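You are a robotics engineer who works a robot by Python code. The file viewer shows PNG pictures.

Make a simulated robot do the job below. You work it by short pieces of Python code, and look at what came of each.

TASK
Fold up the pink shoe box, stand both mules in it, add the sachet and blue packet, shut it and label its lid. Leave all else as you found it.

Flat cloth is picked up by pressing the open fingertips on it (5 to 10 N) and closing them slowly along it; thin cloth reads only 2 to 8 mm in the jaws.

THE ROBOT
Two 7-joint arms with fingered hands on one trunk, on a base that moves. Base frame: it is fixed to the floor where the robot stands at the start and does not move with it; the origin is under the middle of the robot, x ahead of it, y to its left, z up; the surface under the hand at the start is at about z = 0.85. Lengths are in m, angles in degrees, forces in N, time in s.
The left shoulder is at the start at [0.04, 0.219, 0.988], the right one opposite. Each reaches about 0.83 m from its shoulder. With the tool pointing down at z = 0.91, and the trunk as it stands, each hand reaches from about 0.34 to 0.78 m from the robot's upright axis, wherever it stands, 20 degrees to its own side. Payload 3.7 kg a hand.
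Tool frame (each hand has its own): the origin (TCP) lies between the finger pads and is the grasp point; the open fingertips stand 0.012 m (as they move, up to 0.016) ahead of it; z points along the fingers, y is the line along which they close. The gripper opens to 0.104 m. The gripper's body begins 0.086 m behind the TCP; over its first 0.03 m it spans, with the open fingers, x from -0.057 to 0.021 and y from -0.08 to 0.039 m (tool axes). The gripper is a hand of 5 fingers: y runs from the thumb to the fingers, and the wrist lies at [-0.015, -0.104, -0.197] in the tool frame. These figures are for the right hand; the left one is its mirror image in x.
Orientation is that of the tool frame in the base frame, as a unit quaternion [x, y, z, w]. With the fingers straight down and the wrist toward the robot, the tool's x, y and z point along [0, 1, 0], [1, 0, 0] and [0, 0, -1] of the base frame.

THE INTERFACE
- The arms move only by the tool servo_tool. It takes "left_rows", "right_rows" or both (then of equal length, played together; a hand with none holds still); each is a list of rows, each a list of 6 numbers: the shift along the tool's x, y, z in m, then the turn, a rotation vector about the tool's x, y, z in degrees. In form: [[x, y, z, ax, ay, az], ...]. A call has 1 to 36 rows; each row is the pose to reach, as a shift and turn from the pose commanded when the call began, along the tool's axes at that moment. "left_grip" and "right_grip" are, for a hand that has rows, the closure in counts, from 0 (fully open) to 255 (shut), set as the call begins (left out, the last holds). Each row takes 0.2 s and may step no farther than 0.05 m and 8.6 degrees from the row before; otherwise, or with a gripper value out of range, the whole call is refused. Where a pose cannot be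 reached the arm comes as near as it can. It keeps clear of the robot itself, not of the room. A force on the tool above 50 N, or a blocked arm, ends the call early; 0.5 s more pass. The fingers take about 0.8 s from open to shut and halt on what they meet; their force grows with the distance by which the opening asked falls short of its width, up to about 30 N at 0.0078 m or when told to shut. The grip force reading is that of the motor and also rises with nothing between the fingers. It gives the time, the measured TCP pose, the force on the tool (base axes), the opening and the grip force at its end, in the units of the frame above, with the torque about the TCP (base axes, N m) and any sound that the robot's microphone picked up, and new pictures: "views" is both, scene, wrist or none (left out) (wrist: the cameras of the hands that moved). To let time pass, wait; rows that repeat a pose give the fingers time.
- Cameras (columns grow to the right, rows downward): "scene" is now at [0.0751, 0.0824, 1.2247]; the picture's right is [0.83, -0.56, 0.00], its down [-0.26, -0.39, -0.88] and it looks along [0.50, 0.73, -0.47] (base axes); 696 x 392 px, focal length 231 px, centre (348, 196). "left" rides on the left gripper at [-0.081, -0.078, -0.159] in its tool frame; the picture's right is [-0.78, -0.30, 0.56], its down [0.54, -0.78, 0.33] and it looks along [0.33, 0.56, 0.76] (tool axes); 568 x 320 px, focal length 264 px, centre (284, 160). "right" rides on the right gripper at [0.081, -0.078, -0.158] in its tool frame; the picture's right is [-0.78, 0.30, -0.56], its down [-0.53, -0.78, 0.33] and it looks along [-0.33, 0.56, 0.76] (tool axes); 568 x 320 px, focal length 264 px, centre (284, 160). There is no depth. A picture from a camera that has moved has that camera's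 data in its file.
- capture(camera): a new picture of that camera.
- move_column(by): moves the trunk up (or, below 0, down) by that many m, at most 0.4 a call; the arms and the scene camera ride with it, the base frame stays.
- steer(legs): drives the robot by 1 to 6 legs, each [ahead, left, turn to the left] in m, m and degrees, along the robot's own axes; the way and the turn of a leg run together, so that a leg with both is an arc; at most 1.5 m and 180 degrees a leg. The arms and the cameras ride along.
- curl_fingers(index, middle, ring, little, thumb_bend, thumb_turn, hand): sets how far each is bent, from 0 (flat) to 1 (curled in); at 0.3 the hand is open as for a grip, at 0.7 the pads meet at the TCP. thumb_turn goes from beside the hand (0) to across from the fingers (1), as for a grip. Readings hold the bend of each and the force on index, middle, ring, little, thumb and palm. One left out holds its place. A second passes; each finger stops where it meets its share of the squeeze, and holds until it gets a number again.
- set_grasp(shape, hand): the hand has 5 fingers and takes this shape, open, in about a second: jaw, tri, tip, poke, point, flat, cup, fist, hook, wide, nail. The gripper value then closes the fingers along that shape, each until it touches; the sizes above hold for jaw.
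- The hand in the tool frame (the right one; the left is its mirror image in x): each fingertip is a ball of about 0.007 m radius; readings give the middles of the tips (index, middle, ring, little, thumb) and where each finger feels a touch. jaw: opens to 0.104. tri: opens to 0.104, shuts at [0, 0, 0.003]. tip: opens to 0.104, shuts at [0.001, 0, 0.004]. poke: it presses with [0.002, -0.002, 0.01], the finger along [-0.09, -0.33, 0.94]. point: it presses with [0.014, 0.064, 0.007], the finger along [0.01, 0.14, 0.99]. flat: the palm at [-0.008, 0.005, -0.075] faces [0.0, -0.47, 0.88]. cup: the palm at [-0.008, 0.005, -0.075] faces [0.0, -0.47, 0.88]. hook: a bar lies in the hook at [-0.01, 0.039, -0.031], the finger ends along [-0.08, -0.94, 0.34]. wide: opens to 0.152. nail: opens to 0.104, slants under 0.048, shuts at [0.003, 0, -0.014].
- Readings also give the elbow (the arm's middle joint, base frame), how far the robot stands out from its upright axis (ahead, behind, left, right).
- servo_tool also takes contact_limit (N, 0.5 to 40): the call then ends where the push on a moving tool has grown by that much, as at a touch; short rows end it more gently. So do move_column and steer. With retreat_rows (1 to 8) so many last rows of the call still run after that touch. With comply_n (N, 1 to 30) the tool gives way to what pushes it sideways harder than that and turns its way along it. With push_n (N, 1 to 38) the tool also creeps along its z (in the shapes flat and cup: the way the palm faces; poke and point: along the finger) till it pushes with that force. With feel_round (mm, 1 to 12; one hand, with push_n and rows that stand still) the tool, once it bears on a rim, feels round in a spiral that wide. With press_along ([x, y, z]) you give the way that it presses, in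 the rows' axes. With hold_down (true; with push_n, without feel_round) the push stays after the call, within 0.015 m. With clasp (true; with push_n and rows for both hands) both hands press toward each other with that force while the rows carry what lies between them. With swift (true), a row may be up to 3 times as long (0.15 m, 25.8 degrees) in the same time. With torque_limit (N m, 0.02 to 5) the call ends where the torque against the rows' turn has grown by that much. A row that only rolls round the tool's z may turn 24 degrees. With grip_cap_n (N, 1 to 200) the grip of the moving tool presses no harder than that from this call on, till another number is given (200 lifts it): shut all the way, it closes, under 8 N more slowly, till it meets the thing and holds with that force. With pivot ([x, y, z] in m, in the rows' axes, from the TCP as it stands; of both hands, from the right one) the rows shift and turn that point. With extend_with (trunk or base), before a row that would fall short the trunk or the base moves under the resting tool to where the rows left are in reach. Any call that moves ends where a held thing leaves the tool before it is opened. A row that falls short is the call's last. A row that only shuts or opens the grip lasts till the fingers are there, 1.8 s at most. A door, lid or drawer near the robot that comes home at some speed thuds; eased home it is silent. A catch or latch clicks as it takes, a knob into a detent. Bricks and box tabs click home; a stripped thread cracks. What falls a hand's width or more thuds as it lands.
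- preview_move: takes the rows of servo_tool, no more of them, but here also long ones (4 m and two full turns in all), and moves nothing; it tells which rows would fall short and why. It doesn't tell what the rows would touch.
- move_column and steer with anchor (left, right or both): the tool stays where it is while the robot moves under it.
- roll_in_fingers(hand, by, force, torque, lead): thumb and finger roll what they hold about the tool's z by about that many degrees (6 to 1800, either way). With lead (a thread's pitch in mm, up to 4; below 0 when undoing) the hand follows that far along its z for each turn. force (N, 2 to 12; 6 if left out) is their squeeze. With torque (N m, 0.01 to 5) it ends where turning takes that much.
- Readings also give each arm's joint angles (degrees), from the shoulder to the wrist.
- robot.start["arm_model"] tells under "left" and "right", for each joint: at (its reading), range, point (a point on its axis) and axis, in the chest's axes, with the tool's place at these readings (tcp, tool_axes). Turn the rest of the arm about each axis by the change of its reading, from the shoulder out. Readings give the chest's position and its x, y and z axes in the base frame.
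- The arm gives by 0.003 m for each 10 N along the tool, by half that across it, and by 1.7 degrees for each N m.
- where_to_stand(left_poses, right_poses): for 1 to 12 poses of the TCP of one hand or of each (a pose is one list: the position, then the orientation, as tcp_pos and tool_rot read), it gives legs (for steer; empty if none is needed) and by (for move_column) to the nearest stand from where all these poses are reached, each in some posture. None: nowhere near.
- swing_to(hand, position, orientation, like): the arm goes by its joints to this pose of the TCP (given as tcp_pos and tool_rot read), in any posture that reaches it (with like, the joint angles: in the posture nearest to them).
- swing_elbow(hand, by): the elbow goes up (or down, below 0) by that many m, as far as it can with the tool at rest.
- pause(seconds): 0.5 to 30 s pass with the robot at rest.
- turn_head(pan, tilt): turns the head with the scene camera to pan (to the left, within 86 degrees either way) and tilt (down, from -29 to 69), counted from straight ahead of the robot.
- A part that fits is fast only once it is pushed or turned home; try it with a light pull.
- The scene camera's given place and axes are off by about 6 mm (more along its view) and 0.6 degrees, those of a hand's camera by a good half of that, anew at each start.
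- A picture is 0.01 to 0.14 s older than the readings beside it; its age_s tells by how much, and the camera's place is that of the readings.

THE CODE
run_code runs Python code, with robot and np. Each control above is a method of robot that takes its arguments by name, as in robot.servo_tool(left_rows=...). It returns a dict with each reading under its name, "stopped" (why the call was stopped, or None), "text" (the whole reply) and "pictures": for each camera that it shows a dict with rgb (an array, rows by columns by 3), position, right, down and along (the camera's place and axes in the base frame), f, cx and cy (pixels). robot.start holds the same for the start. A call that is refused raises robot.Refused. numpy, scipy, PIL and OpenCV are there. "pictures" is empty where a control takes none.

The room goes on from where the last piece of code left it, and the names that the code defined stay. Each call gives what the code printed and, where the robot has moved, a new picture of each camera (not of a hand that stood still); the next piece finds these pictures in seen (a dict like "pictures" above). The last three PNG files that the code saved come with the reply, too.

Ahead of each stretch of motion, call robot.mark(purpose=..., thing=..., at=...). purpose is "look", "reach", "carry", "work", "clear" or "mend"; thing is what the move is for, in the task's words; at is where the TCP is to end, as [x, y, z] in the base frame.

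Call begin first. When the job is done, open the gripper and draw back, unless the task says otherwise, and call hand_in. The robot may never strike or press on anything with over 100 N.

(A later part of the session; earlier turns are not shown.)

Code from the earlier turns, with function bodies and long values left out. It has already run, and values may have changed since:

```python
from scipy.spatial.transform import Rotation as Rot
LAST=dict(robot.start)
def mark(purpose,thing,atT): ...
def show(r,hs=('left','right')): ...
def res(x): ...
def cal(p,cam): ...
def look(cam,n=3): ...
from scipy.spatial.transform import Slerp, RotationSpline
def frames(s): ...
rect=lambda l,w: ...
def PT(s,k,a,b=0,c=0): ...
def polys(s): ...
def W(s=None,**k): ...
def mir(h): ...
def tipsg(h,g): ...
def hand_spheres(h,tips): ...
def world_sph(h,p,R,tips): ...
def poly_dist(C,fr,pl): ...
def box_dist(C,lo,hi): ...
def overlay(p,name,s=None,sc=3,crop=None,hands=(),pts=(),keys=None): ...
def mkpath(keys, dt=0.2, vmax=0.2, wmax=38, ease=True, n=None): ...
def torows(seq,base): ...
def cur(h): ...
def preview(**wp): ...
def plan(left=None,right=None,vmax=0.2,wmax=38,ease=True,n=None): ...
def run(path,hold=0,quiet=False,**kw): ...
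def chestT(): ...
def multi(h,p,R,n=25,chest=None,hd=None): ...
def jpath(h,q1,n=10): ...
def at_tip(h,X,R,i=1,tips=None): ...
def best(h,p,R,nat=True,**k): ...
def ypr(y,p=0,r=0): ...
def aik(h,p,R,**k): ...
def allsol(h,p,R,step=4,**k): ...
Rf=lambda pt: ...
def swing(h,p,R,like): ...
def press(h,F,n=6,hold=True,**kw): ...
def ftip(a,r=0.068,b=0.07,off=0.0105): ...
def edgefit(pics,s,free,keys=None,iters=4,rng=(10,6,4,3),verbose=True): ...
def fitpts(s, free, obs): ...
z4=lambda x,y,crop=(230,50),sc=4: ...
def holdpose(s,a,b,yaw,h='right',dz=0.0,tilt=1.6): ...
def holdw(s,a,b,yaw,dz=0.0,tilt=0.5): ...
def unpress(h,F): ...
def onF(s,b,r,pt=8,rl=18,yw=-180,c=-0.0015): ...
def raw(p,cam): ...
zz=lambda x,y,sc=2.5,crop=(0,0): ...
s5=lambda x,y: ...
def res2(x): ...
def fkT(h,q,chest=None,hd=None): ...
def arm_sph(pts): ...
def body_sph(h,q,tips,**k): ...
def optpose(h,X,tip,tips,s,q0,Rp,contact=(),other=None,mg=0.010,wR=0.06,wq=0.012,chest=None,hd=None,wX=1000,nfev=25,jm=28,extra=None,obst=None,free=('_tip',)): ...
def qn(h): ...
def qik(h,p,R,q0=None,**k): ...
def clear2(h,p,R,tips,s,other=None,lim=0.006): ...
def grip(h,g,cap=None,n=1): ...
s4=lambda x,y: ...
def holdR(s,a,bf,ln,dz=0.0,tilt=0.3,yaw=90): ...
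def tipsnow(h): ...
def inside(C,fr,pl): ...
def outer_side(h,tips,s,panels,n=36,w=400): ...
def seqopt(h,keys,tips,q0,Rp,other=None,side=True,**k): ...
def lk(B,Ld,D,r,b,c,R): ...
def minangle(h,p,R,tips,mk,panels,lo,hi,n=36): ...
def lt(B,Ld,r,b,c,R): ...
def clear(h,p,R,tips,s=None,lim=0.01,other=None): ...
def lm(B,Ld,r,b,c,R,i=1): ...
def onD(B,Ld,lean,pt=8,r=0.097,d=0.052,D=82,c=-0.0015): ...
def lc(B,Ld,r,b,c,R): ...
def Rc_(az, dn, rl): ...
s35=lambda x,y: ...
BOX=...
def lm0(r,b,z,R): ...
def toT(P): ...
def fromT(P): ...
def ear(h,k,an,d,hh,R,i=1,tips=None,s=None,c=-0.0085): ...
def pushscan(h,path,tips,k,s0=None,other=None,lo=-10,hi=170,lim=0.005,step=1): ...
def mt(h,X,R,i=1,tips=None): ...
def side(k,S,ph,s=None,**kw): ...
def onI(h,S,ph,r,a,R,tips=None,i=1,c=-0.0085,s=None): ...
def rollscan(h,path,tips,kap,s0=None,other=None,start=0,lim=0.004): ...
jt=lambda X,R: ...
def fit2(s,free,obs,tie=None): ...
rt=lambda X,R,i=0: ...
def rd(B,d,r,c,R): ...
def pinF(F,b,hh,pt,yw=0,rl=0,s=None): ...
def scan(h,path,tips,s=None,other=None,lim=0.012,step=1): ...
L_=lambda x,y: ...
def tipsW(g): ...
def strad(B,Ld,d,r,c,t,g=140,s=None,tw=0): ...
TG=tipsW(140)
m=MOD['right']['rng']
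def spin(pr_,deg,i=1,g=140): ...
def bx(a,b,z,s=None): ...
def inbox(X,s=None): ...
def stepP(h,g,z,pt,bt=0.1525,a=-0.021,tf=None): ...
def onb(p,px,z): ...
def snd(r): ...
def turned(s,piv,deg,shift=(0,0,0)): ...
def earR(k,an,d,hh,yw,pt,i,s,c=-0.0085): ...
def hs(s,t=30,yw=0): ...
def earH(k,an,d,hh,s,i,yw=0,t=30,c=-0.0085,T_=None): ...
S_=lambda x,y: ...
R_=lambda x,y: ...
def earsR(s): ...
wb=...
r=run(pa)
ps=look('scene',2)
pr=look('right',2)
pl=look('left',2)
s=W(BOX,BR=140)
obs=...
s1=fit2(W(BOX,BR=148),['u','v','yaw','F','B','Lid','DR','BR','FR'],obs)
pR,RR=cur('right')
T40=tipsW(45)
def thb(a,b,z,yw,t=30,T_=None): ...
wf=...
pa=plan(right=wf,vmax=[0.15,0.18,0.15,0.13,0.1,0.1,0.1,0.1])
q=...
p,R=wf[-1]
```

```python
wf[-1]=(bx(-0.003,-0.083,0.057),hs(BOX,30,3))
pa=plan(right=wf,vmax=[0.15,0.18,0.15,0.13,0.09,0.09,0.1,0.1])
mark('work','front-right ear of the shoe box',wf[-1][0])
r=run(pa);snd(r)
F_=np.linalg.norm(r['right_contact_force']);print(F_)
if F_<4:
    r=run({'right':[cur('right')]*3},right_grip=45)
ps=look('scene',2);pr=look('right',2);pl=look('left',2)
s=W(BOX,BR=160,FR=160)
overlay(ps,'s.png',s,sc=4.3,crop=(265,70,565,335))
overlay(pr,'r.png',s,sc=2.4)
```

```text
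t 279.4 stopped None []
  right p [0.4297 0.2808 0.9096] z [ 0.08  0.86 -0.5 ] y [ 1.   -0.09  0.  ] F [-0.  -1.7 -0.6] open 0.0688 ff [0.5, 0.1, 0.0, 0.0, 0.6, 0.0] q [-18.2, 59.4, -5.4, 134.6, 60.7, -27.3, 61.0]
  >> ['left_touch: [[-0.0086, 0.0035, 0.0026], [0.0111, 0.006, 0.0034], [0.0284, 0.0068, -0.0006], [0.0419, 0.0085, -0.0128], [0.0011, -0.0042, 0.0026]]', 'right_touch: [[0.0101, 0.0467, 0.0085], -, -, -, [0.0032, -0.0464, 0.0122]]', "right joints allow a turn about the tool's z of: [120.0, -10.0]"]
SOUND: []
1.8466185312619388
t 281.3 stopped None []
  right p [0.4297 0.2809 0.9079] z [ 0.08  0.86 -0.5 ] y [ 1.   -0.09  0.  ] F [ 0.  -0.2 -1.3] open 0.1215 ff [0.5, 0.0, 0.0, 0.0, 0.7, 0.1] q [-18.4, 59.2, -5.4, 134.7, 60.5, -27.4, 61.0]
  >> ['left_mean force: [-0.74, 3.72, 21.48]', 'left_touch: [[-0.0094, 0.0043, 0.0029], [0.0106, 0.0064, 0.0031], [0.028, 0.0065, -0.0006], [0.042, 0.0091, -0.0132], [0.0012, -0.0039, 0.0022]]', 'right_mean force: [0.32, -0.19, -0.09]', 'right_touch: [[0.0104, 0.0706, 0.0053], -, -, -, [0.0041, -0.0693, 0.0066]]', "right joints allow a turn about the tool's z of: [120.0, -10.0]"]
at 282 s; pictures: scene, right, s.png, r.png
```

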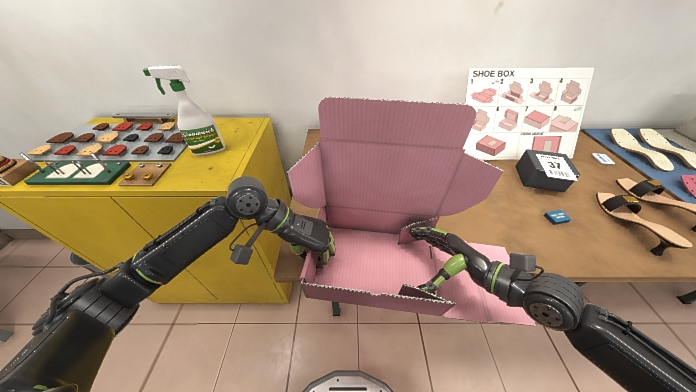

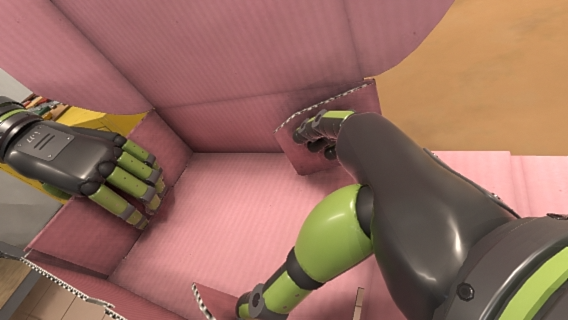

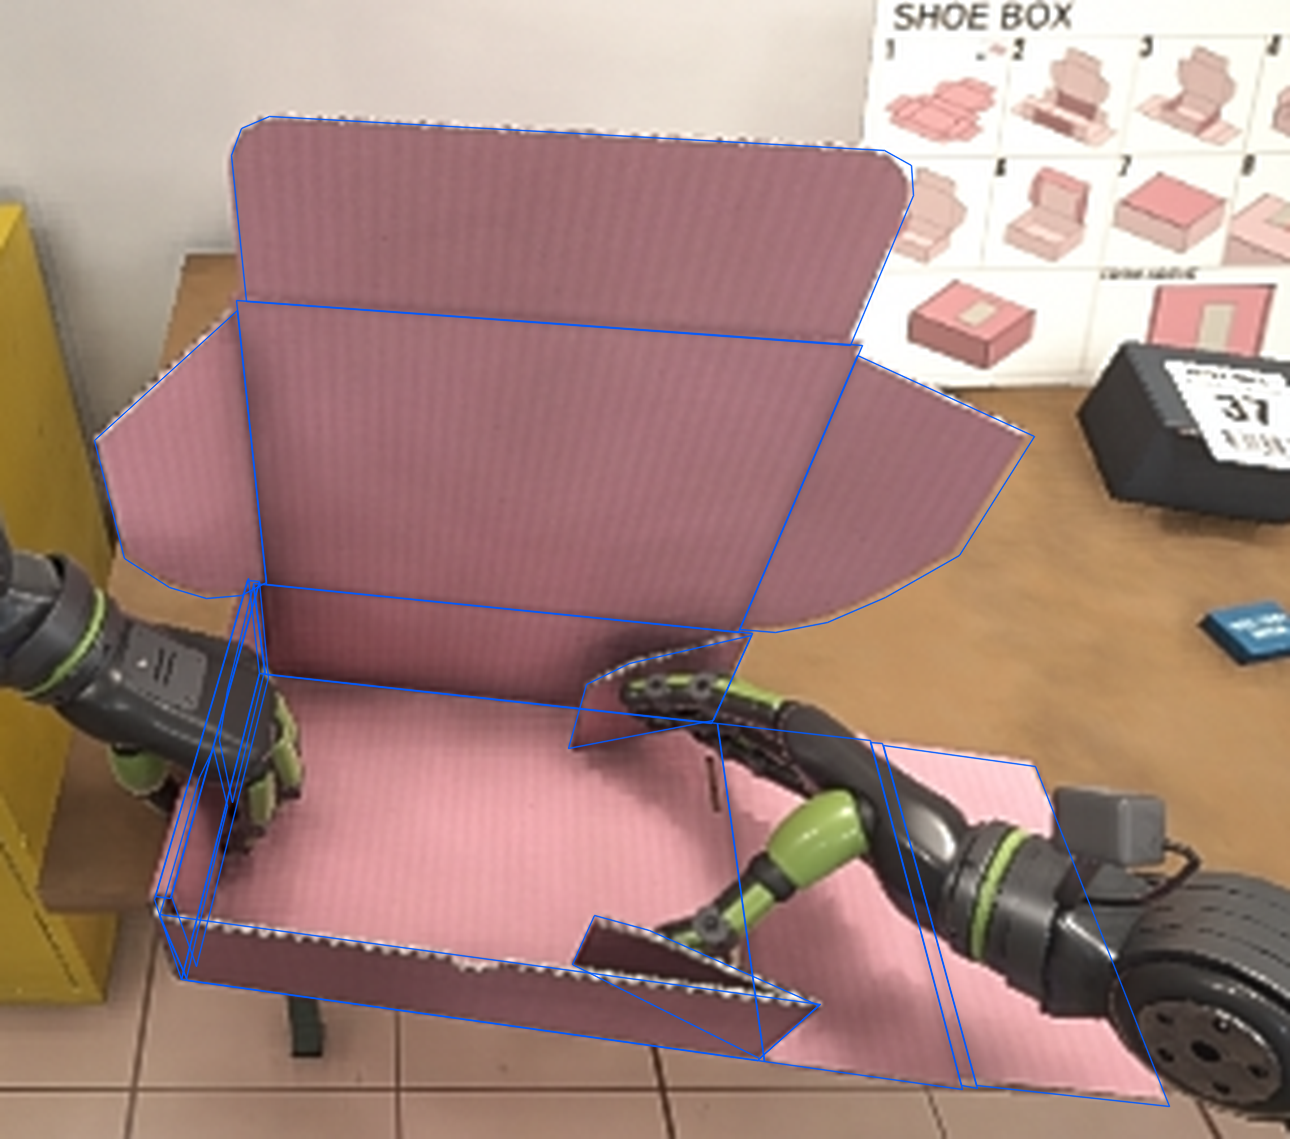

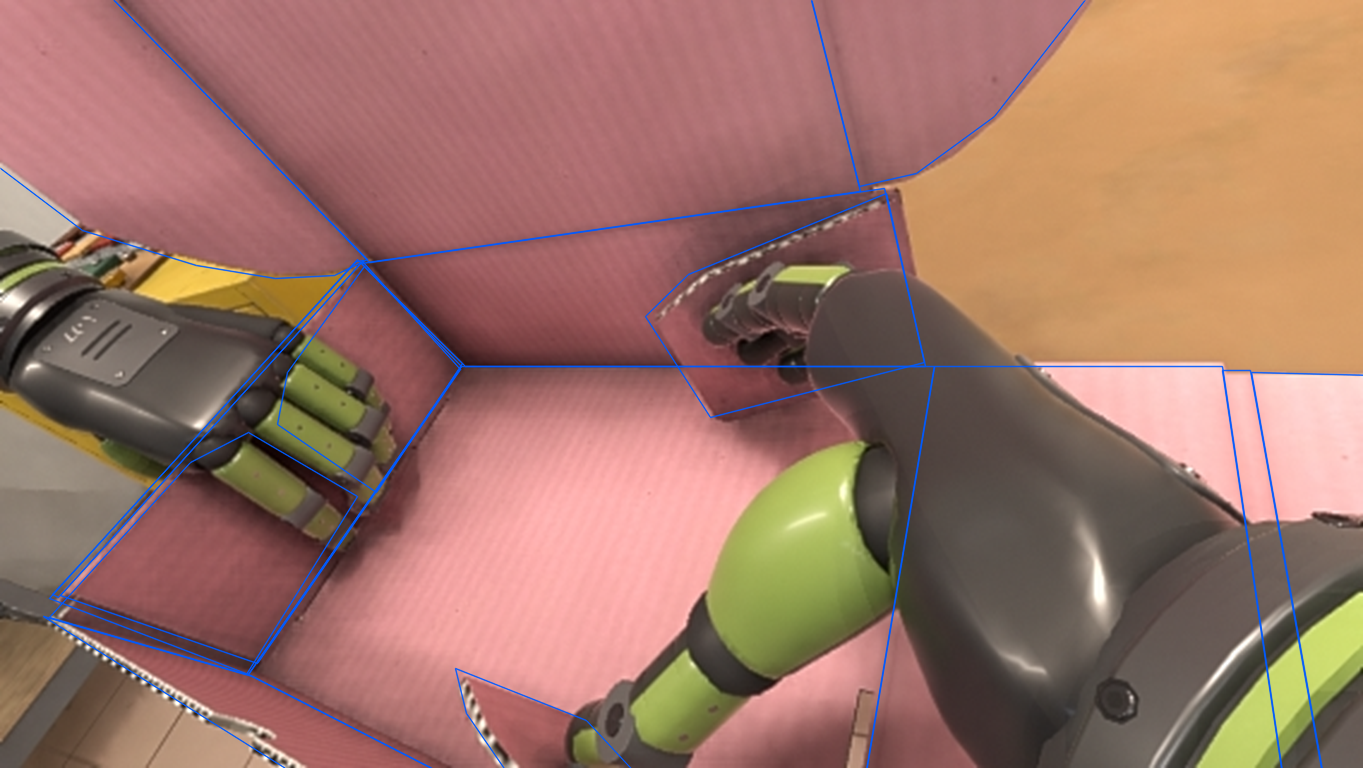

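```python
BOX.update(yaw=-7.6,u=0.4458,v=0.3608,B=90,Lid=0.5,BR=86,FR=86)
T85=tipsW(85)
def fng(a,b,z,R,T_=None,i=1): return at_tip('right',bx(a,b,z),R,i,T85 if T_ is None else T_)
azR=90+BOX['yaw']
Rh=ypr(azR-17,45)
wl=[(bx(-0.003,-0.175,0.062),hs(BOX,30,2)),fng(0.055,-0.2,0.14,hs(BOX,20,-4)),fng(0.072,-0.172,0.212,hs(BOX,12,-12)),fng(0.11,-0.167,0.218,hs(BOX,10,-16)),fng(0.148,-0.167,0.21,hs(BOX,10,-18))]
pa=plan(right=wl,vmax=[0.13,0.2,0.17,0.1,0.09])
q=qn('right')
for i,(p,R) in enumerate(pa['right']):
    q2=qik('right',p,R,q);q=q if q2 is None else q2
    X=inbox(p+R@T85[1]);Ld=min(0.5,-np.degrees((X[0]+0.0085-0.0935)/0.16));s=W(BOX,Lid=Ld,DR=5.8+0.45*Ld)
    print(i,X.round(3),round(Ld),clear2('right',p,R,T85,s,None,0.008),None if q2 is None else (q2.round(0),int(np.minimum(q2-m[:,0],m[:,1]-q2).min())))
R0=wl[-1][1];sl=Slerp([0,1],Rot.from_matrix([R0,Rh]))
wo=[fng(0.085,-0.205,0.205,sl(0.15).as_matrix()),fng(0.0,-0.32,0.14,sl(0.6).as_matrix()),fng(-0.045,-0.365,0.06,Rh)]
pb=mkpath({'right':[wl[-1]]+wo},vmax=[0.18,0.22,0.2])
scan('right',pb,T85,s=W(BOX,Lid=-9,DR=0),lim=0.02)
pv=preview(right=(pa['right']+pb['right'])[:36]);print(len(pa['right']),len(pb['right']))
```

```text
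0 [ 0.055 -0.102  0.046] 0 {'thumb>FR': -9, 'idx>BR': -2, 'mid>BR': -9, 'ring>BR': -9, 'lit>BR': 5, 'lit_tip>BR': -4} (array([-23.,  66.,  -2., 134.,  66., -21.,  60.]), 10)
1 [ 0.055 -0.132  0.047] 0 {'thumb>FR': 3, 'thumb_tip>FR': -6, 'idx>BR': -7, 'idx_tip>BR': -2, 'mid>BR': 1, 'mid_tip>BR': -8, 'ring_tip>BR': -6} (array([-34.,  67.,  10., 131.,  85., -20.,  41.]), 12)
2 [ 0.055 -0.157  0.048] 0 {'thumb_tip>FR': 8, 'idx_tip>BR': -1, 'mid_tip>BR': 7} (array([-36.,  57.,  18., 129.,  93., -32.,  30.]), 14)
3 [ 0.055 -0.174  0.051] 0 {} (array([-35.,  52.,  23., 128.,  96., -38.,  26.]), 16)
4 [ 0.055 -0.188  0.071] 0 {} (array([-35.,  48.,  29., 128.,  99., -43.,  26.]), 15)
5 [ 0.055 -0.198  0.118] 0 {} (array([-37.,  48.,  37., 132., 103., -43.,  33.]), 12)
6 [ 0.056 -0.198  0.156] 0 {} (array([-37.,  48.,  41., 135., 102., -42.,  41.]), 8)
7 [ 0.061 -0.184  0.191] 0 {} (array([-33.,  49.,  41., 140.,  93., -41.,  57.]), 4)
8 [ 0.071 -0.172  0.212] 0 {} (array([-27.,  49.,  37., 143.,  82., -40.,  71.]), 1)
9 [ 0.087 -0.169  0.216] -1 {'idx>DR': 3, 'idx_tip>DR': 0, 'mid>DR': 3, 'mid_tip>DR': -1, 'ring>DR': 4, 'ring_tip>DR': -1, 'lit_tip>DR': 5} (array([-22.,  50.,  32., 142.,  75., -40.,  78.]), 1)
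10 [ 0.107 -0.167  0.218] -8 {'idx>DR': 6, 'idx_tip>DR': 0, 'mid>DR': 4, 'mid_tip>DR': -2, 'ring>DR': 3, 'ring_tip>DR': -3, 'lit_tip>DR': 3} (array([-16.,  51.,  26., 140.,  68., -39.,  83.]), 3)
11 [ 0.124 -0.166  0.217] -14 {'idx>DR': 8, 'idx_tip>DR': 1, 'mid>DR': 5, 'mid_tip>DR': -3, 'ring>DR': 2, 'ring_tip>DR': -6, 'lit>DR': 8, 'lit_tip>DR': 0} (array([-12.,  51.,  21., 138.,  64., -39.,  86.]), 5)
12 [ 0.141 -0.166  0.213] -20 {'idx_tip>DR': 0, 'mid>DR': 5, 'mid_tip>DR': -5, 'ring>DR': 1, 'ring_tip>DR': -7, 'lit>DR': 6, 'lit_tip>DR': -3} (array([ -8.,  51.,  17., 136.,  61., -39.,  87.]), 8)
13 [ 0.148 -0.167  0.21 ] -23 {'idx_tip>DR': 0, 'mid>DR': 4, 'mid_tip>DR': -6, 'ring>DR': 0, 'ring_tip>DR': -6, 'lit>DR': 5, 'lit_tip>DR': -5} (array([ -6.,  51.,  15., 134.,  60., -38.,  88.]), 9)
0 [0.498 0.193 1.071] {'idx>DR': -7, 'idx_tip>DR': -1, 'mid>DR': -9, 'mid_tip>DR': 1, 'ring>DR': -8, 'ring_tip>DR': 3, 'lit>DR': 1, 'lit_tip>DR': -3} (array([-14.,  51.,  22., 136.,  67., -35.,  78.]), 8)
1 [0.465 0.178 1.063] {'idx>DR': 17, 'idx_tip>DR': 11, 'mid>DR': 13, 'mid_tip>DR': 6, 'ring>DR': 13, 'ring_tip>DR': 2, 'lit_tip>DR': 11} (array([-23.,  45.,  32., 136.,  83., -37.,  56.]), 7)
2 [0.44  0.16  1.053] {} (array([-27.,  40.,  39., 135.,  98., -42.,  34.]), 9)
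3 [0.419 0.138 1.04 ] {} (array([-24.,  32.,  45., 130., 107., -54.,  17.]), 13)
4 [0.399 0.114 1.024] {} (array([-25.,  30.,  49., 125., 115., -62.,   2.]), 19)
5 [0.382 0.088 1.006] {} (array([-24.,  29.,  52., 118., 120., -71., -11.]), 25)
6 [0.368 0.064 0.987] {} (array([-22.,  29.,  54., 111., 123., -80., -21.]), 33)
7 [0.357 0.043 0.969] {} (array([-23.,  32.,  54., 104., 127., -85., -33.]), 30)
8 [0.348 0.026 0.951] {} (array([-28.,  37.,  51.,  98., 133., -86., -48.]), 28)
9 [0.341 0.011 0.934] {} (array([-28.,  39.,  50.,  93., 134., -91., -58.]), 23)
10 [ 0.334 -0.003  0.917] {} (array([-27.,  42.,  49.,  87., 135., -96., -68.]), 19)
11 [ 0.329 -0.015  0.899] {} (array([ -26.,   44.,   47.,   82.,  134., -100.,  -78.]), 15)
12 [ 0.325 -0.026  0.881] {} (array([ -25.,   45.,   45.,   78.,  132., -104.,  -88.]), 11)
13 [ 0.325 -0.03   0.873] {} (array([ -24.,   46.,   44.,   76.,  131., -105.,  -92.]), 10)
every row is in reach
right fingertips at the last pose, as now bent (base frame): [[0.299, 0.156, 0.922], [0.316, 0.159, 0.923], [0.333, 0.157, 0.926], [0.348, 0.141, 0.938], [0.306, 0.062, 0.827]]
14 14
at 282 s; pictures: scene
```

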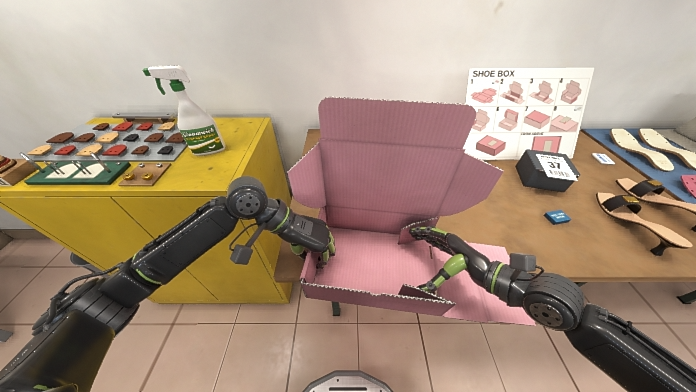

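```python
T45=tipsW(45)
wl=[(bx(-0.003,-0.175,0.062),hs(BOX,30,6)),fng(0.062,-0.2,0.13,hs(BOX,18,10),T45),fng(0.074,-0.168,0.195,hs(BOX,6,8),T45),fng(0.108,-0.162,0.2,hs(BOX,4,3),T45),fng(0.142,-0.162,0.193,hs(BOX,4,-3),T45)]
pa=plan(right=wl,vmax=[0.13,0.2,0.17,0.1,0.09])
q=qn('right')
for i,(p,R) in enumerate(pa['right']):
    q2=qik('right',p,R,q);q=q if q2 is None else q2
    X=inbox(p+R@T45[1]);Ld=min(0.5,-np.degrees((X[0]+0.0085-0.0935)/0.135));s=W(BOX,Lid=Ld,DR=5.8+0.55*Ld,FR=130 if i<3 else 86,BR=130 if i<3 else 86)
    print(i,X.round(3),round(Ld),clear2('right',p,R,T45,s,None,0.006),None if q2 is None else (q2.round(0),int(np.minimum(q2-m[:,0],m[:,1]-q2).min())))
Rh=ypr(52,45)
R0=wl[-1][1];sl=Slerp([0,1],Rot.from_matrix([R0,Rh]))
wo=[fng(0.085,-0.2,0.195,sl(0.1).as_matrix()),fng(0.0,-0.32,0.135,sl(0.6).as_matrix()),fng(-0.045,-0.368,0.05,Rh)]
pb=mkpath({'right':[wl[-1]]+wo},vmax=[0.18,0.22,0.2])
scan('right',pb,T85,s=W(BOX,Lid=-9,DR=0),lim=0.02,step=2)
pv=preview(right=(pa['right']+pb['right'])[:36]);print(len(pa['right']),len(pb['right']))
for az_ in(45,52,60):print(az_,[best('right',*fng(-0.045,b,-0.05,ypr(az_,50)))[:2] for b in(-0.36,-0.28)])
```

```text
0 [ 0.067 -0.104  0.049] 0 {'thumb>FR': 4, 'thumb_tip>FR': -6, 'idx>BR': -5, 'idx_tip>BR': -5, 'mid>BR': 1, 'mid_tip>BR': -8, 'ring_tip>BR': -8} (array([-22.,  66.,  -3., 133.,  67., -21.,  58.]), 10)
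1 [ 0.068 -0.131  0.049] 0 {'idx_tip>BR': -1, 'mid_tip>BR': 4} (array([-32.,  67.,   7., 130.,  89., -21.,  37.]), 13)
2 [ 0.068 -0.154  0.051] 0 {} (array([-36.,  63.,  16., 128., 101., -28.,  24.]), 16)
3 [ 0.067 -0.174  0.053] 0 {} (array([-36.,  58.,  22., 125., 106., -36.,  18.]), 18)
4 [ 0.065 -0.19   0.075] 0 {} (array([-35.,  55.,  27., 122., 116., -45.,  13.]), 22)
5 [ 0.062 -0.2    0.12 ] 0 {} (array([-32.,  53.,  34., 120., 121., -54.,  16.]), 23)
6 [ 0.063 -0.193  0.156] 0 {} (array([-31.,  53.,  35., 122., 126., -53.,  20.]), 22)
7 [ 0.069 -0.175  0.187] 0 {} (array([-27.,  54.,  34., 125., 126., -49.,  27.]), 19)
8 [ 0.08  -0.166  0.197] 0 {'idx>DR': 3, 'idx_tip>DR': 3, 'mid>DR': 3, 'mid_tip>DR': 3, 'ring>DR': 2, 'ring_tip>DR': 1, 'lit>DR': 2, 'lit_tip>DR': 0} (array([-24.,  53.,  30., 125., 125., -45.,  30.]), 18)
9 [ 0.1   -0.163  0.2  ] -7 {'idx>DR': 4, 'idx_tip>DR': 2, 'mid>DR': 2, 'mid_tip>DR': 0, 'ring>DR': 0, 'ring_tip>DR': -3, 'lit>DR': -1, 'lit_tip>DR': -4} (array([-19.,  54.,  25., 125., 121., -41.,  34.]), 19)
10 [ 0.118 -0.162  0.199] -14 {'idx_tip>DR': 4, 'mid>DR': 5, 'mid_tip>DR': -1, 'ring>DR': 1, 'ring_tip>DR': -5, 'lit>DR': 0, 'lit_tip>DR': -5} (array([-16.,  54.,  22., 124., 115., -38.,  38.]), 19)
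11 [ 0.135 -0.162  0.196] -21 {'idx_tip>DR': 5, 'mid_tip>DR': -2, 'ring>DR': 1, 'ring_tip>DR': -7, 'lit>DR': 1, 'lit_tip>DR': -7} (array([-13.,  53.,  18., 124., 110., -35.,  42.]), 20)
12 [ 0.142 -0.162  0.193] -24 {'idx_tip>DR': 5, 'mid_tip>DR': -3, 'ring>DR': 1, 'ring_tip>DR': -8, 'lit>DR': 1, 'lit_tip>DR': -7} (array([-12.,  53.,  16., 123., 107., -33.,  44.]), 20)
0 [0.481 0.186 1.056] {'idx>DR': -6, 'idx_tip>DR': -8, 'mid>DR': -9, 'mid_tip>DR': -8, 'ring>DR': -9, 'ring_tip>DR': -4, 'lit>DR': -5, 'lit_tip>DR': -5} (array([-12.,  44.,  24., 124., 103., -45.,  42.]), 19)
2 [0.432 0.146 1.048] {} (array([-17.,  36.,  39., 124., 111., -60.,  25.]), 20)
4 [0.396 0.104 1.023] {} (array([-17.,  31.,  49., 118., 116., -74.,   5.]), 25)
6 [0.368 0.063 0.987] {} (array([-20.,  30.,  54., 110., 121., -84., -17.]), 31)
8 [0.347 0.029 0.952] {} (array([-25.,  33.,  55., 102., 125., -88., -39.]), 27)
10 [0.33  0.002 0.914] {} (array([-32.,  37.,  53.,  95., 131., -88., -64.]), 26)
12 [ 0.319 -0.021  0.873] {} (array([-34.,  38.,  51.,  88., 132., -91., -86.]), 23)
13 [ 0.317 -0.025  0.863] {} (array([-34.,  39.,  50.,  86., 132., -92., -91.]), 23)
every row is in reach
right fingertips at the last pose, as now bent (base frame): [[0.301, 0.157, 0.912], [0.318, 0.156, 0.913], [0.334, 0.15, 0.916], [0.345, 0.131, 0.928], [0.286, 0.064, 0.817]]
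13 14
45 [(27, array([ -30.,   33.,   38.,   72.,  133.,  -88., -109.])), (33, array([ -33.,   22.,   36.,   89.,  127.,  -80., -105.]))]
52 [(23, array([ -29.,   42.,   27.,   65.,  141.,  -91., -115.])), (31, array([ -31.,   29.,   32.,   84.,  130.,  -84., -107.]))]
60 [(17, array([ -22.,   49.,   17.,   56.,  143.,  -98., -119.])), (27, array([ -28.,   39.,   22.,   77.,  137.,  -86., -112.]))]
at 282 s; pictures: scene
```

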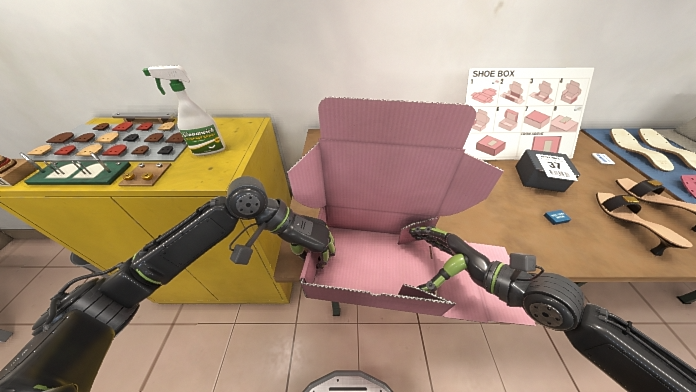

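```python
wl[-1]=fng(0.135,-0.162,0.194,hs(BOX,4,-2),T45)
pa=plan(right=wl,vmax=[0.13,0.2,0.17,0.1,0.09])
mark('work','lid of the shoe box',wl[-1][0])
r=run(pa);snd(r)
Rh=ypr(50,45);sl=Slerp([0,1],Rot.from_matrix([wl[-1][1],Rh]))
wo=[fng(0.08,-0.2,0.195,sl(0.1).as_matrix()),fng(0.0,-0.32,0.135,sl(0.6).as_matrix()),fng(-0.045,-0.368,0.045,Rh)]
mark('reach','right side wall of the shoe box',fng(-0.045,-0.28,-0.04,Rh)[0])
r=run(plan(right=wo,vmax=[0.16,0.22,0.2]),right_grip=85);snd(r);show(r,['left']);print(r['right_fingertips'])
ps=look('scene',2);pr=look('right',2);pl=look('left',2)
s=W(BOX,Lid=-9,DR=0)
overlay(ps,'s.png',s,sc=4.3,crop=(265,70,565,335))
overlay(pr,'r.png',s,sc=2.4);overlay(pl,'l.png',s,sc=2.4)
```

```text
t 285.1 stopped None []
  right p [0.488  0.198  1.0577] z [ 0.16  0.98 -0.07] y [ 0.99 -0.16  0.  ] F [-2.2  1.2  0. ] open 0.1253 ff [0.0, 0.6, 2.1, 0.0, 0.0, 0.0] q [-22.1, 67.4, 16.3, 123.9, 133.9, -20.4, 22.6]
  >> ['left_touch: [[-0.0095, 0.0047, 0.003], [0.0111, 0.0058, 0.0029], [0.0286, 0.0069, -0.0007], [0.0413, 0.0078, -0.0129], [0.0011, -0.0044, 0.0002]]', 'right_touch: [-, [-0.0132, 0.082, -0.0166], [-0.0314, 0.075, -0.0071], -, -]', "right joints allow a turn about the tool's z of: [140.0, -200.0]"]
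SOUND: []
t 288.8 stopped None []
  right p [ 0.3148 -0.0222  0.8565] z [ 0.46  0.54 -0.71] y [0.45 0.54 0.71] F [-0.7  0.7 -0.7] open 0.1023 ff [0.1, 0.1, 0.1, 0.1, 0.1, 0.1] q [-27.3, 32.2, 55.1, 86.9, 123.0, -97.3, -86.3]
  >> ['left_touch: [[-0.0088, 0.0049, 0.003], [0.011, 0.0063, 0.0026], [0.0279, 0.0069, -0.0005], [0.042, 0.0077, -0.0126], [0.001, -0.0043, 0.0009]]', "right joints allow a turn about the tool's z of: [240.0, -100.0]"]
SOUND: []
t 288.8 stopped None []
  left p [0.4468 0.5025 0.865 ] z [ 0.01 -0.01 -1.  ] y [-0.06 -1.    0.01] F [ 1.5  2.6 21. ] open 0.0075 ff [15.6, 7.6, 2.3, 0.8, 29.1, 0.0] q [43.4, 38.1, -47.7, 113.1, 81.4, -79.4, -35.5]
[[0.0058, 0.0562, 0.0042], [-0.0111, 0.0584, 0.0041], [-0.0274, 0.058, -0.0001], [-0.0432, 0.0571, -0.019], [-0.0007, -0.0584, 0.0008]]
at 289 s; pictures: scene, right, s.png, r.png, l.png
```

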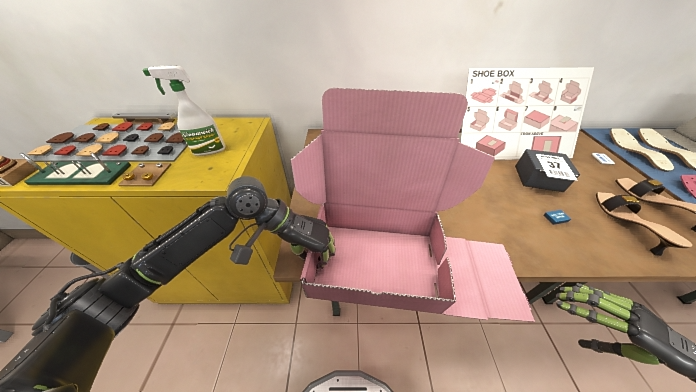

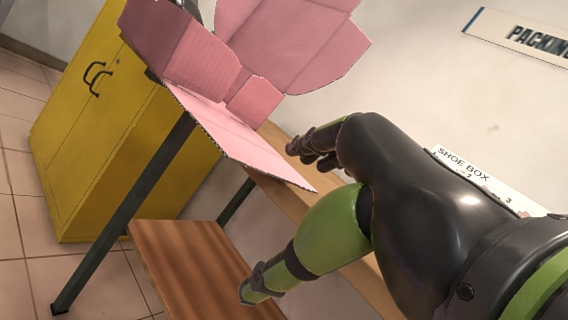

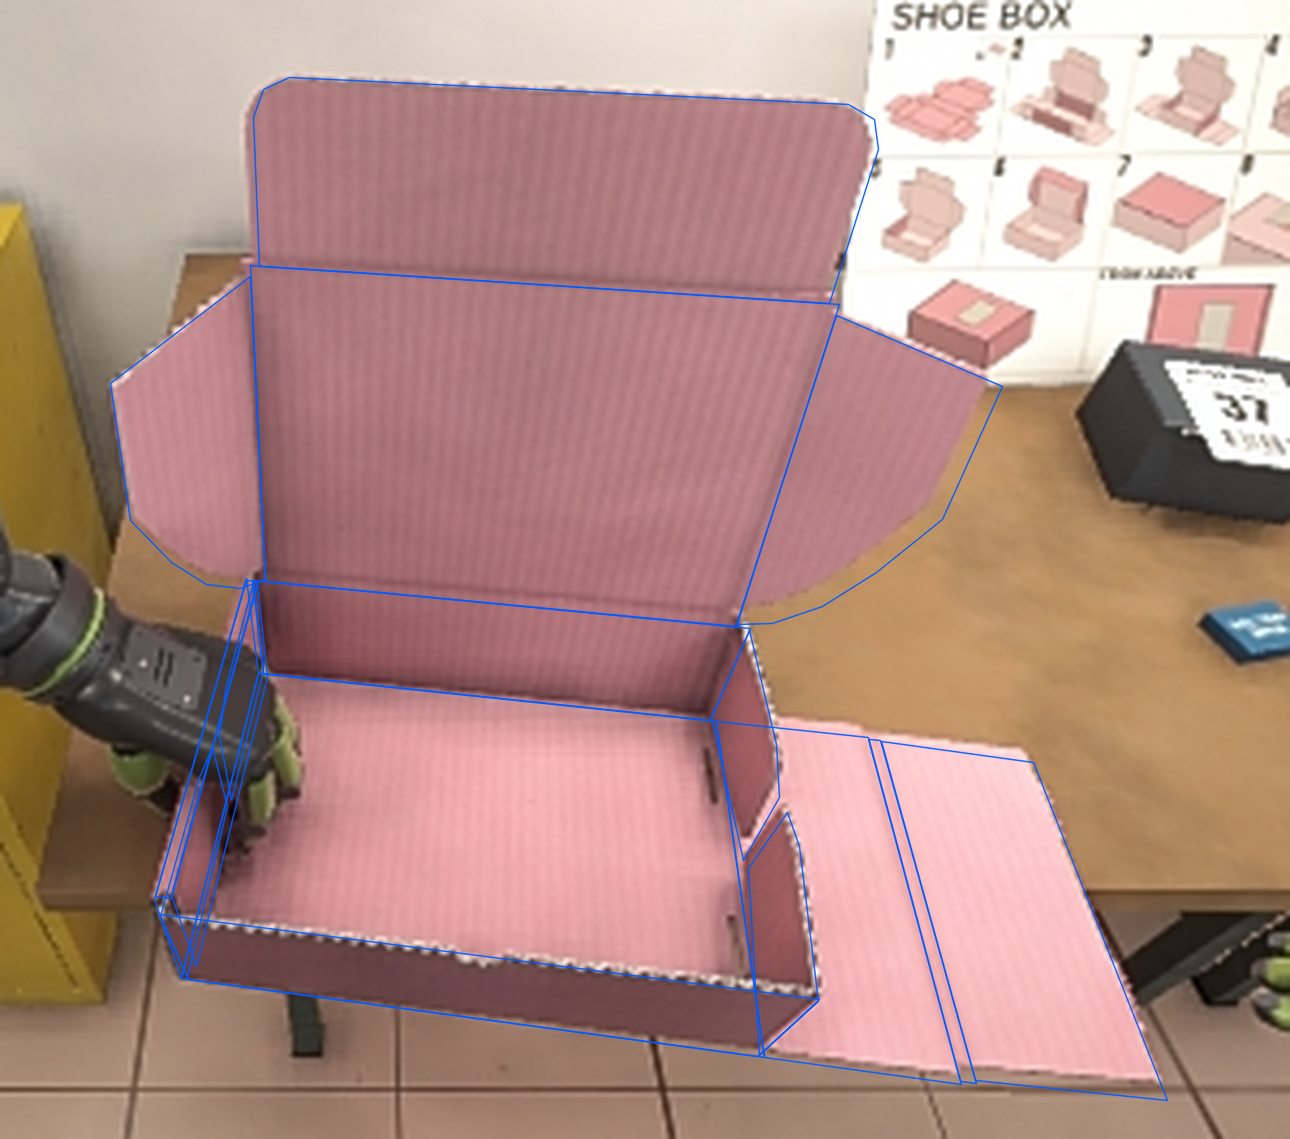

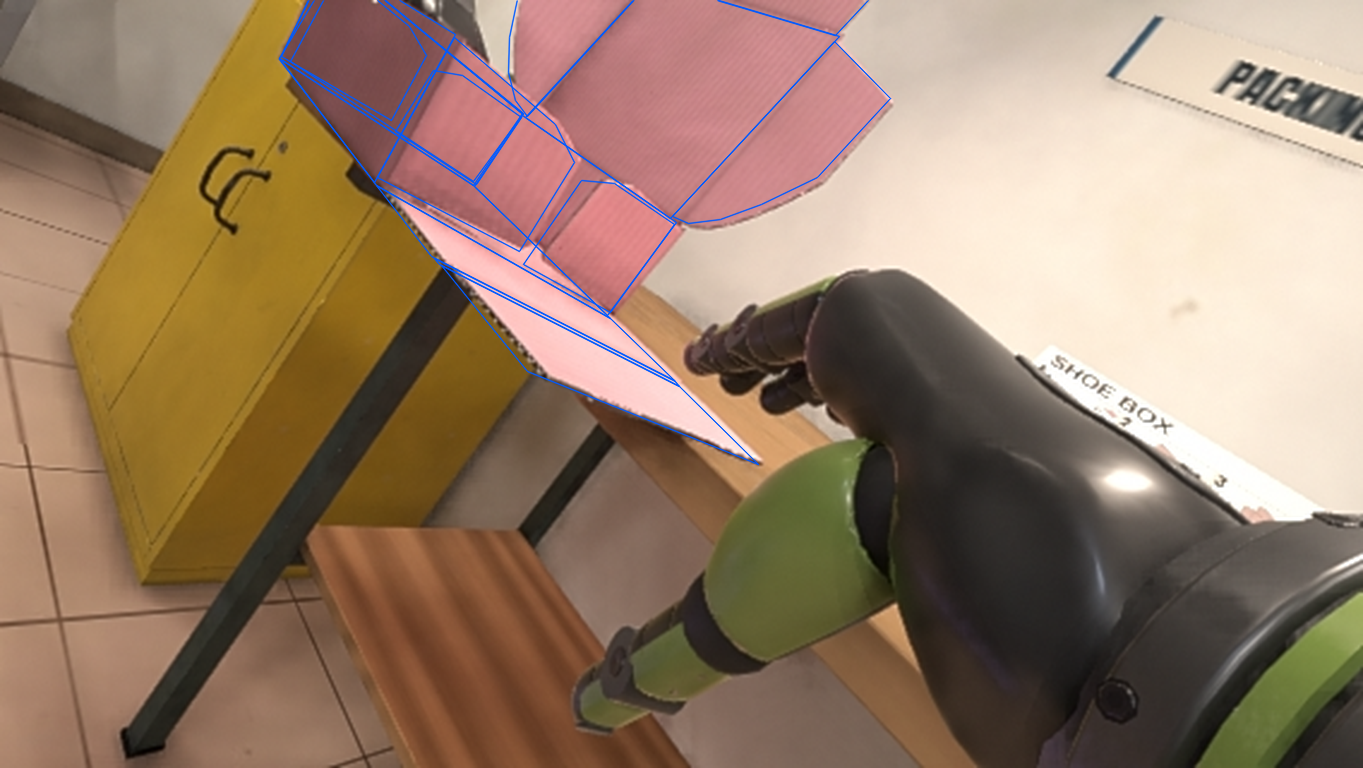

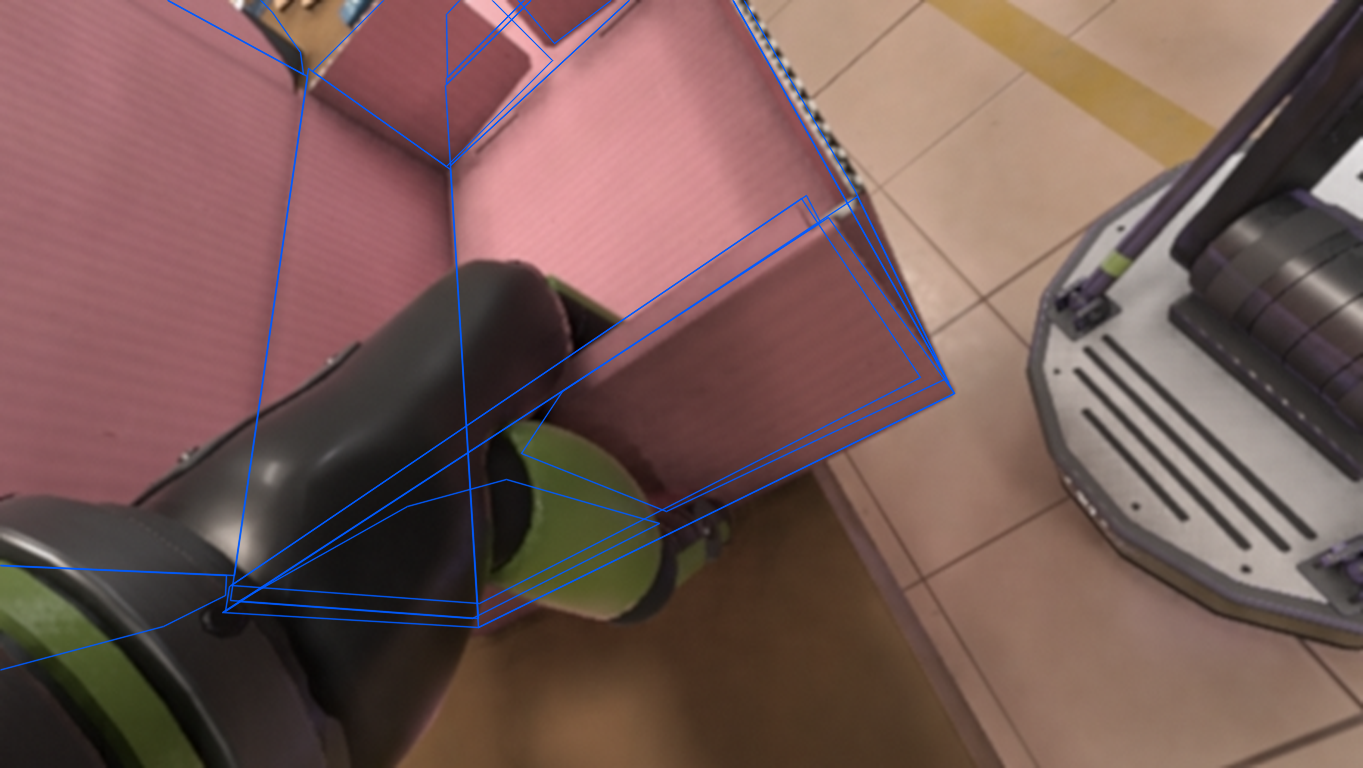

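```python
obs=[(ps,S_(711,714),'base',(0.0955,-0.139)),(ps,S_(1163,1082),'IR',(0.0855,-0.091)),(ps,S_(1025,748),'IR',(0.0855,0.091)),(ps,S_(158,916),'F',(0.088,0.139)),(ps,S_(184,981),'base',(-0.0975,0.1425)),(ps,S_(818,992),'F',(0.088,-0.139)),
(ps,S_(990,374),'DR',(0.08,0.154)),(ps,S_(835,296),'Lid',(0.187,-0.13)),(ps,S_(246,260),'Lid',(0.187,0.13)),(ps,S_(735,613),'B',(0.088,-0.135)),(ps,S_(260,572),'B',(0.088,0.135)),(ps,S_(745,838),'BR',(0.093,0.003)),(ps,S_(786,808),'FR',(0.093,0.069)),
(pr,R_(762,463),'IR',(0.0855,0.091)),(pr,R_(548,380),'IR',(0.0855,-0.091)),(pr,R_(893,100),'DR',(0.08,0.154)),(pr,R_(541,257),'BR',(0.093,0.003)),(pr,R_(583,157),'FR',(0.093,0.069))]
s1=fit2(W(BOX,Lid=-6,B=86,DR=0),['u','v','yaw','F','B','Lid','DR','BR','FR'],obs);BOX.update(s1)
azR=90+BOX['yaw']
wB=[fng(-0.045,-0.36,-0.035,ypr(50,49)),fng(-0.045,-0.318,-0.052,ypr(51,52)),fng(-0.045,-0.278,-0.038,ypr(53,52))]
wC=[onI('right',18,3,0.048,-0.042,ypr(56,50),T85),onI('right',40,9,0.055,-0.033,ypr(63,45),T85),onI('right',62,16,0.058,-0.022,ypr(71,36),T85),onI('right',80,22,0.059,-0.012,ypr(78,28),T85),onI('right',90,29,0.059,-0.005,ypr(azR-2,22),T85),onI('right',90.5,50,0.059,0.0,ypr(azR,17),T85),onI('right',90,72,0.057,0.004,ypr(azR,13),T85)]
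pa=plan(right=wB+wC,vmax=[0.18,0.14,0.12]+[0.11]*5+[0.08]*2)
OL=body_sph('left',qn('left'),LAST['left_fingertips'])
rollscan('right',pa,T85,(0.1,0.3,0.8),other=OL,start=6,lim=0.012)
pv=preview(right=pa['right'][:36])
```

```text
{'u': 0.4497, 'v': 0.3605, 'yaw': -6.7143, 'F': 83.7781, 'B': 84.393, 'Lid': -0.1252, 'DR': 0.5007, 'BR': 85.4863, 'FR': 86.0512} res [-1.2 -0.2 -0.3 -0.7 -0.1  0.1  0.7  0.8 -0.1 -0.9  0.8  0.6  0.7  0.4 -1.2  0.2  0.5  0.8 -0.  -1.3 -0.  -1.   0.4  0.5  0.5 -1.1  0.4  0.9 -0.7
 -0.2 -0.7  0.7 -0.9  0.3 -1.2  0.9]
0 [0.355 0.002 0.872] {} [-27.  32.  51.  83. 124. -96. -91.]
1 [0.36  0.004 0.836] {} [-25.  33.  45.  75. 125. -95. -99.]
2 [0.364 0.01  0.814] {} [ -24.   33.   41.   70.  126.  -95. -104.]
3 [0.367 0.036 0.802] {} [ -23.   30.   39.   72.  126.  -94. -106.]
4 [0.369 0.064 0.802] {} [ -26.   29.   34.   76.  129.  -89. -107.]
5 [0.372 0.088 0.812] {'idx>IR': 5, 'mid>IR': 7, 'ring>IR': 7, 'lit>IR': 8, 'lit_tip>IR': 13} [ -29.   30.   31.   83.  131.  -85. -106.]
6 [0.373 0.089 0.826] [(3, 0.037), (2, 0.038), (2, 0.037)] {'idx>IR': -1, 'mid>IR': 2, 'ring>IR': 2, 'lit>IR': 3, 'lit_tip>IR': 7} [ -29.   30.   33.   86.  130.  -85. -103.]
7 [0.374 0.088 0.847] [(10, 0.037), (9, 0.037), (7, 0.037)] {'idx>IR': -2, 'idx_tip>IR': 9, 'mid>IR': 2, 'mid_tip>IR': 12, 'ring>IR': 2, 'ring_tip>IR': 11, 'lit>IR': 4, 'lit_tip>IR': 7} [-29.  30.  36.  89. 129. -85. -99.]
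8 [0.374 0.086 0.872] [(17, 0.042), (16, 0.041), (13, 0.041)] {'idx>IR': -1, 'idx_tip>IR': 4, 'mid>IR': 4, 'mid_tip>IR': 8, 'ring>IR': 6, 'ring_tip>IR': 9, 'lit>IR': 10, 'lit_tip>IR': 10} [-33.  34.  36.  93. 133. -83. -97.]
9 [0.375 0.086 0.895] [(24, 0.047), (22, 0.046), (18, 0.046)] {'idx>IR': -1, 'idx_tip>IR': 0, 'mid>IR': 4, 'mid_tip>IR': 5, 'ring>IR': 7, 'ring_tip>IR': 8, 'lit_tip>IR': 12} [-32.  34.  39.  96. 132. -84. -92.]
10 [0.378 0.091 0.915] [(30, 0.05), (28, 0.049), (24, 0.049)] {'idx>IR': 1, 'idx_tip>IR': 1, 'mid>IR': 7, 'mid_tip>IR': 6, 'ring>IR': 11, 'ring_tip>IR': 10} [-34.  38.  40.  99. 134. -82. -89.]
11 [0.382 0.099 0.935] [(37, 0.052), (35, 0.051), (29, 0.053)] {'idx>IR': 0, 'idx_tip>IR': -1, 'mid>IR': 6, 'mid_tip>IR': 3, 'ring>IR': 11, 'ring_tip>IR': 8} [-32.  39.  41. 102. 132. -83. -83.]
12 [0.387 0.109 0.953] [(44, 0.055), (41, 0.055), (35, 0.056)] {'idx>IR': 6, 'idx_tip>IR': 0, 'mid>IR': 11, 'mid_tip>IR': 5, 'ring_tip>IR': 10} [-32.  44.  41. 105. 133. -81. -81.]
13 [0.392 0.123 0.969] [(52, 0.056), (48, 0.056), (40, 0.059)] {'idx>IR': 6, 'idx_tip>IR': -2, 'mid>IR': 11, 'mid_tip>IR': 2, 'ring_tip>IR': 7} [-33.  48.  41. 108. 133. -79. -78.]
14 [0.398 0.14  0.983] [(59, 0.057), (55, 0.057), (46, 0.061)] {'idx>IR': 9, 'idx_tip>IR': -2, 'mid_tip>IR': 2, 'ring_tip>IR': 7} [-32.  53.  40. 111. 133. -77. -74.]
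15 [0.404 0.158 0.994] [(67, 0.057), (62, 0.058), (52, 0.063)] {'idx_tip>IR': 0, 'mid_tip>IR': 2, 'ring_tip>IR': 8} [-30.  58.  38. 113. 133. -75. -71.]
16 [0.41  0.179 1.002] [(75, 0.058), (69, 0.059), (57, 0.067)] {'idx_tip>IR': -2, 'mid_tip>IR': 0, 'ring_tip>IR': 4} [-27.  63.  34. 115. 133. -72. -68.]
17 [0.417 0.2   1.007] [(82, 0.058), (76, 0.06), (63, 0.07)] {'idx_tip>IR': -1, 'mid_tip>IR': 0, 'ring_tip>IR': 4} [-20.  68.  27. 117. 132. -70. -65.]
18 [0.424 0.223 1.007] [(90, 0.057), (84, 0.059), (69, 0.072)] {'idx_tip>IR': 0, 'mid_tip>IR': 0, 'ring_tip>IR': 3} [ -9.  73.  14. 118. 131. -67. -62.]
19 [0.431 0.244 1.004] [(98, 0.057), (91, 0.059), (75, 0.074)] {'idx_tip>IR': 1, 'mid_tip>IR': 1, 'ring_tip>IR': 4} [ 10.  72.  -2. 118. 125. -69. -55.]
20 [0.437 0.259 0.995] [(105, 0.051), (98, 0.053), (80, 0.072)] {'idx_tip>IR': 0, 'mid_tip>IR': -1, 'ring_tip>IR': 3} [ 22.  70. -14. 119. 120. -71. -51.]
21 [0.442 0.27  0.982] [(111, 0.042), (104, 0.045), (86, 0.064)] {'idx_tip>IR': 0, 'mid_tip>IR': -1, 'ring_tip>IR': 3} [ 29.  68. -20. 119. 114. -72. -47.]
22 [0.444 0.274 0.973] [(115, 0.036), (108, 0.038), (90, 0.057)] {'idx_tip>IR': 2, 'mid_tip>IR': 0, 'ring_tip>IR': 4} [ 30.  66. -22. 119. 112. -72. -46.]
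every row is in reach
right fingertips at the last pose, as now bent (base frame): [[0.269, 0.429, 0.971], [0.285, 0.436, 0.971], [0.301, 0.441, 0.975], [0.317, 0.441, 0.993], [0.31, 0.325, 0.947]]
at 289 s; pictures: scene
```

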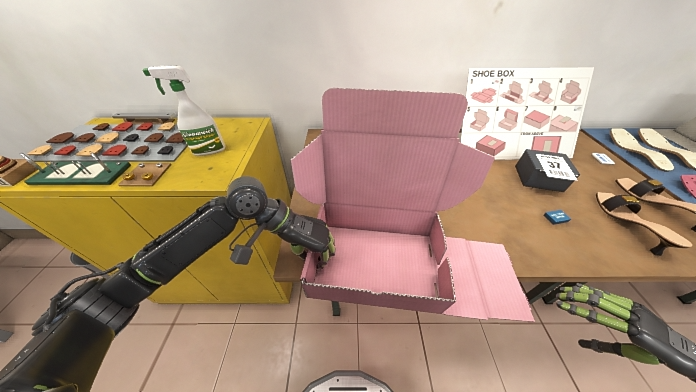

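```python
mark('work','right side wall of the shoe box',wC[-1][0])
r=run(pa);snd(r);show(r,['left'])
ps=look('scene',2);pr=look('right',2);pl=look('left',2)
s=side('R',90,72,FR=90,BR=90)
overlay(ps,'s.png',s,sc=4.3,crop=(265,70,565,335))
overlay(pr,'r.png',s,sc=2.4);overlay(pl,'l.png',s,sc=2.4)
```

```text
t 293.8 stopped None []
  right p [0.425  0.2192 0.9633] z [ 0.03  0.23 -0.97] y [0.11 0.97 0.23] F [-0.5 -2.3  2.8] open 0.1028 ff [0.0, 2.3, 0.0, 0.0, 0.0, 0.1] q [23.7, 58.2, -10.3, 119.3, 106.9, -81.4, -43.2]
  >> ['left_touch: [[-0.0095, 0.0057, 0.0026], [0.0119, 0.0059, 0.0037], [0.0277, 0.0073, -0.0009], [0.042, 0.0079, -0.0125], [0.0012, -0.0044, 0.0006]]', 'right_touch: [-, [-0.0073, 0.0598, 0.0122], -, -, -]', "right joints allow a turn about the tool's z of: [60.0, -160.0]"]
SOUND: []
t 293.8 stopped None []
  left p [0.4468 0.5026 0.8639] z [ 0.   -0.01 -1.  ] y [-0.06 -1.    0.01] F [ 0.3  0.7 20.4] open 0.0081 ff [16.3, 7.7, 2.4, 0.7, 28.0, 0.2] q [43.2, 38.0, -47.9, 113.1, 81.3, -79.3, -35.6]
at 294 s; pictures: scene, right, s.png, r.png, l.png
```

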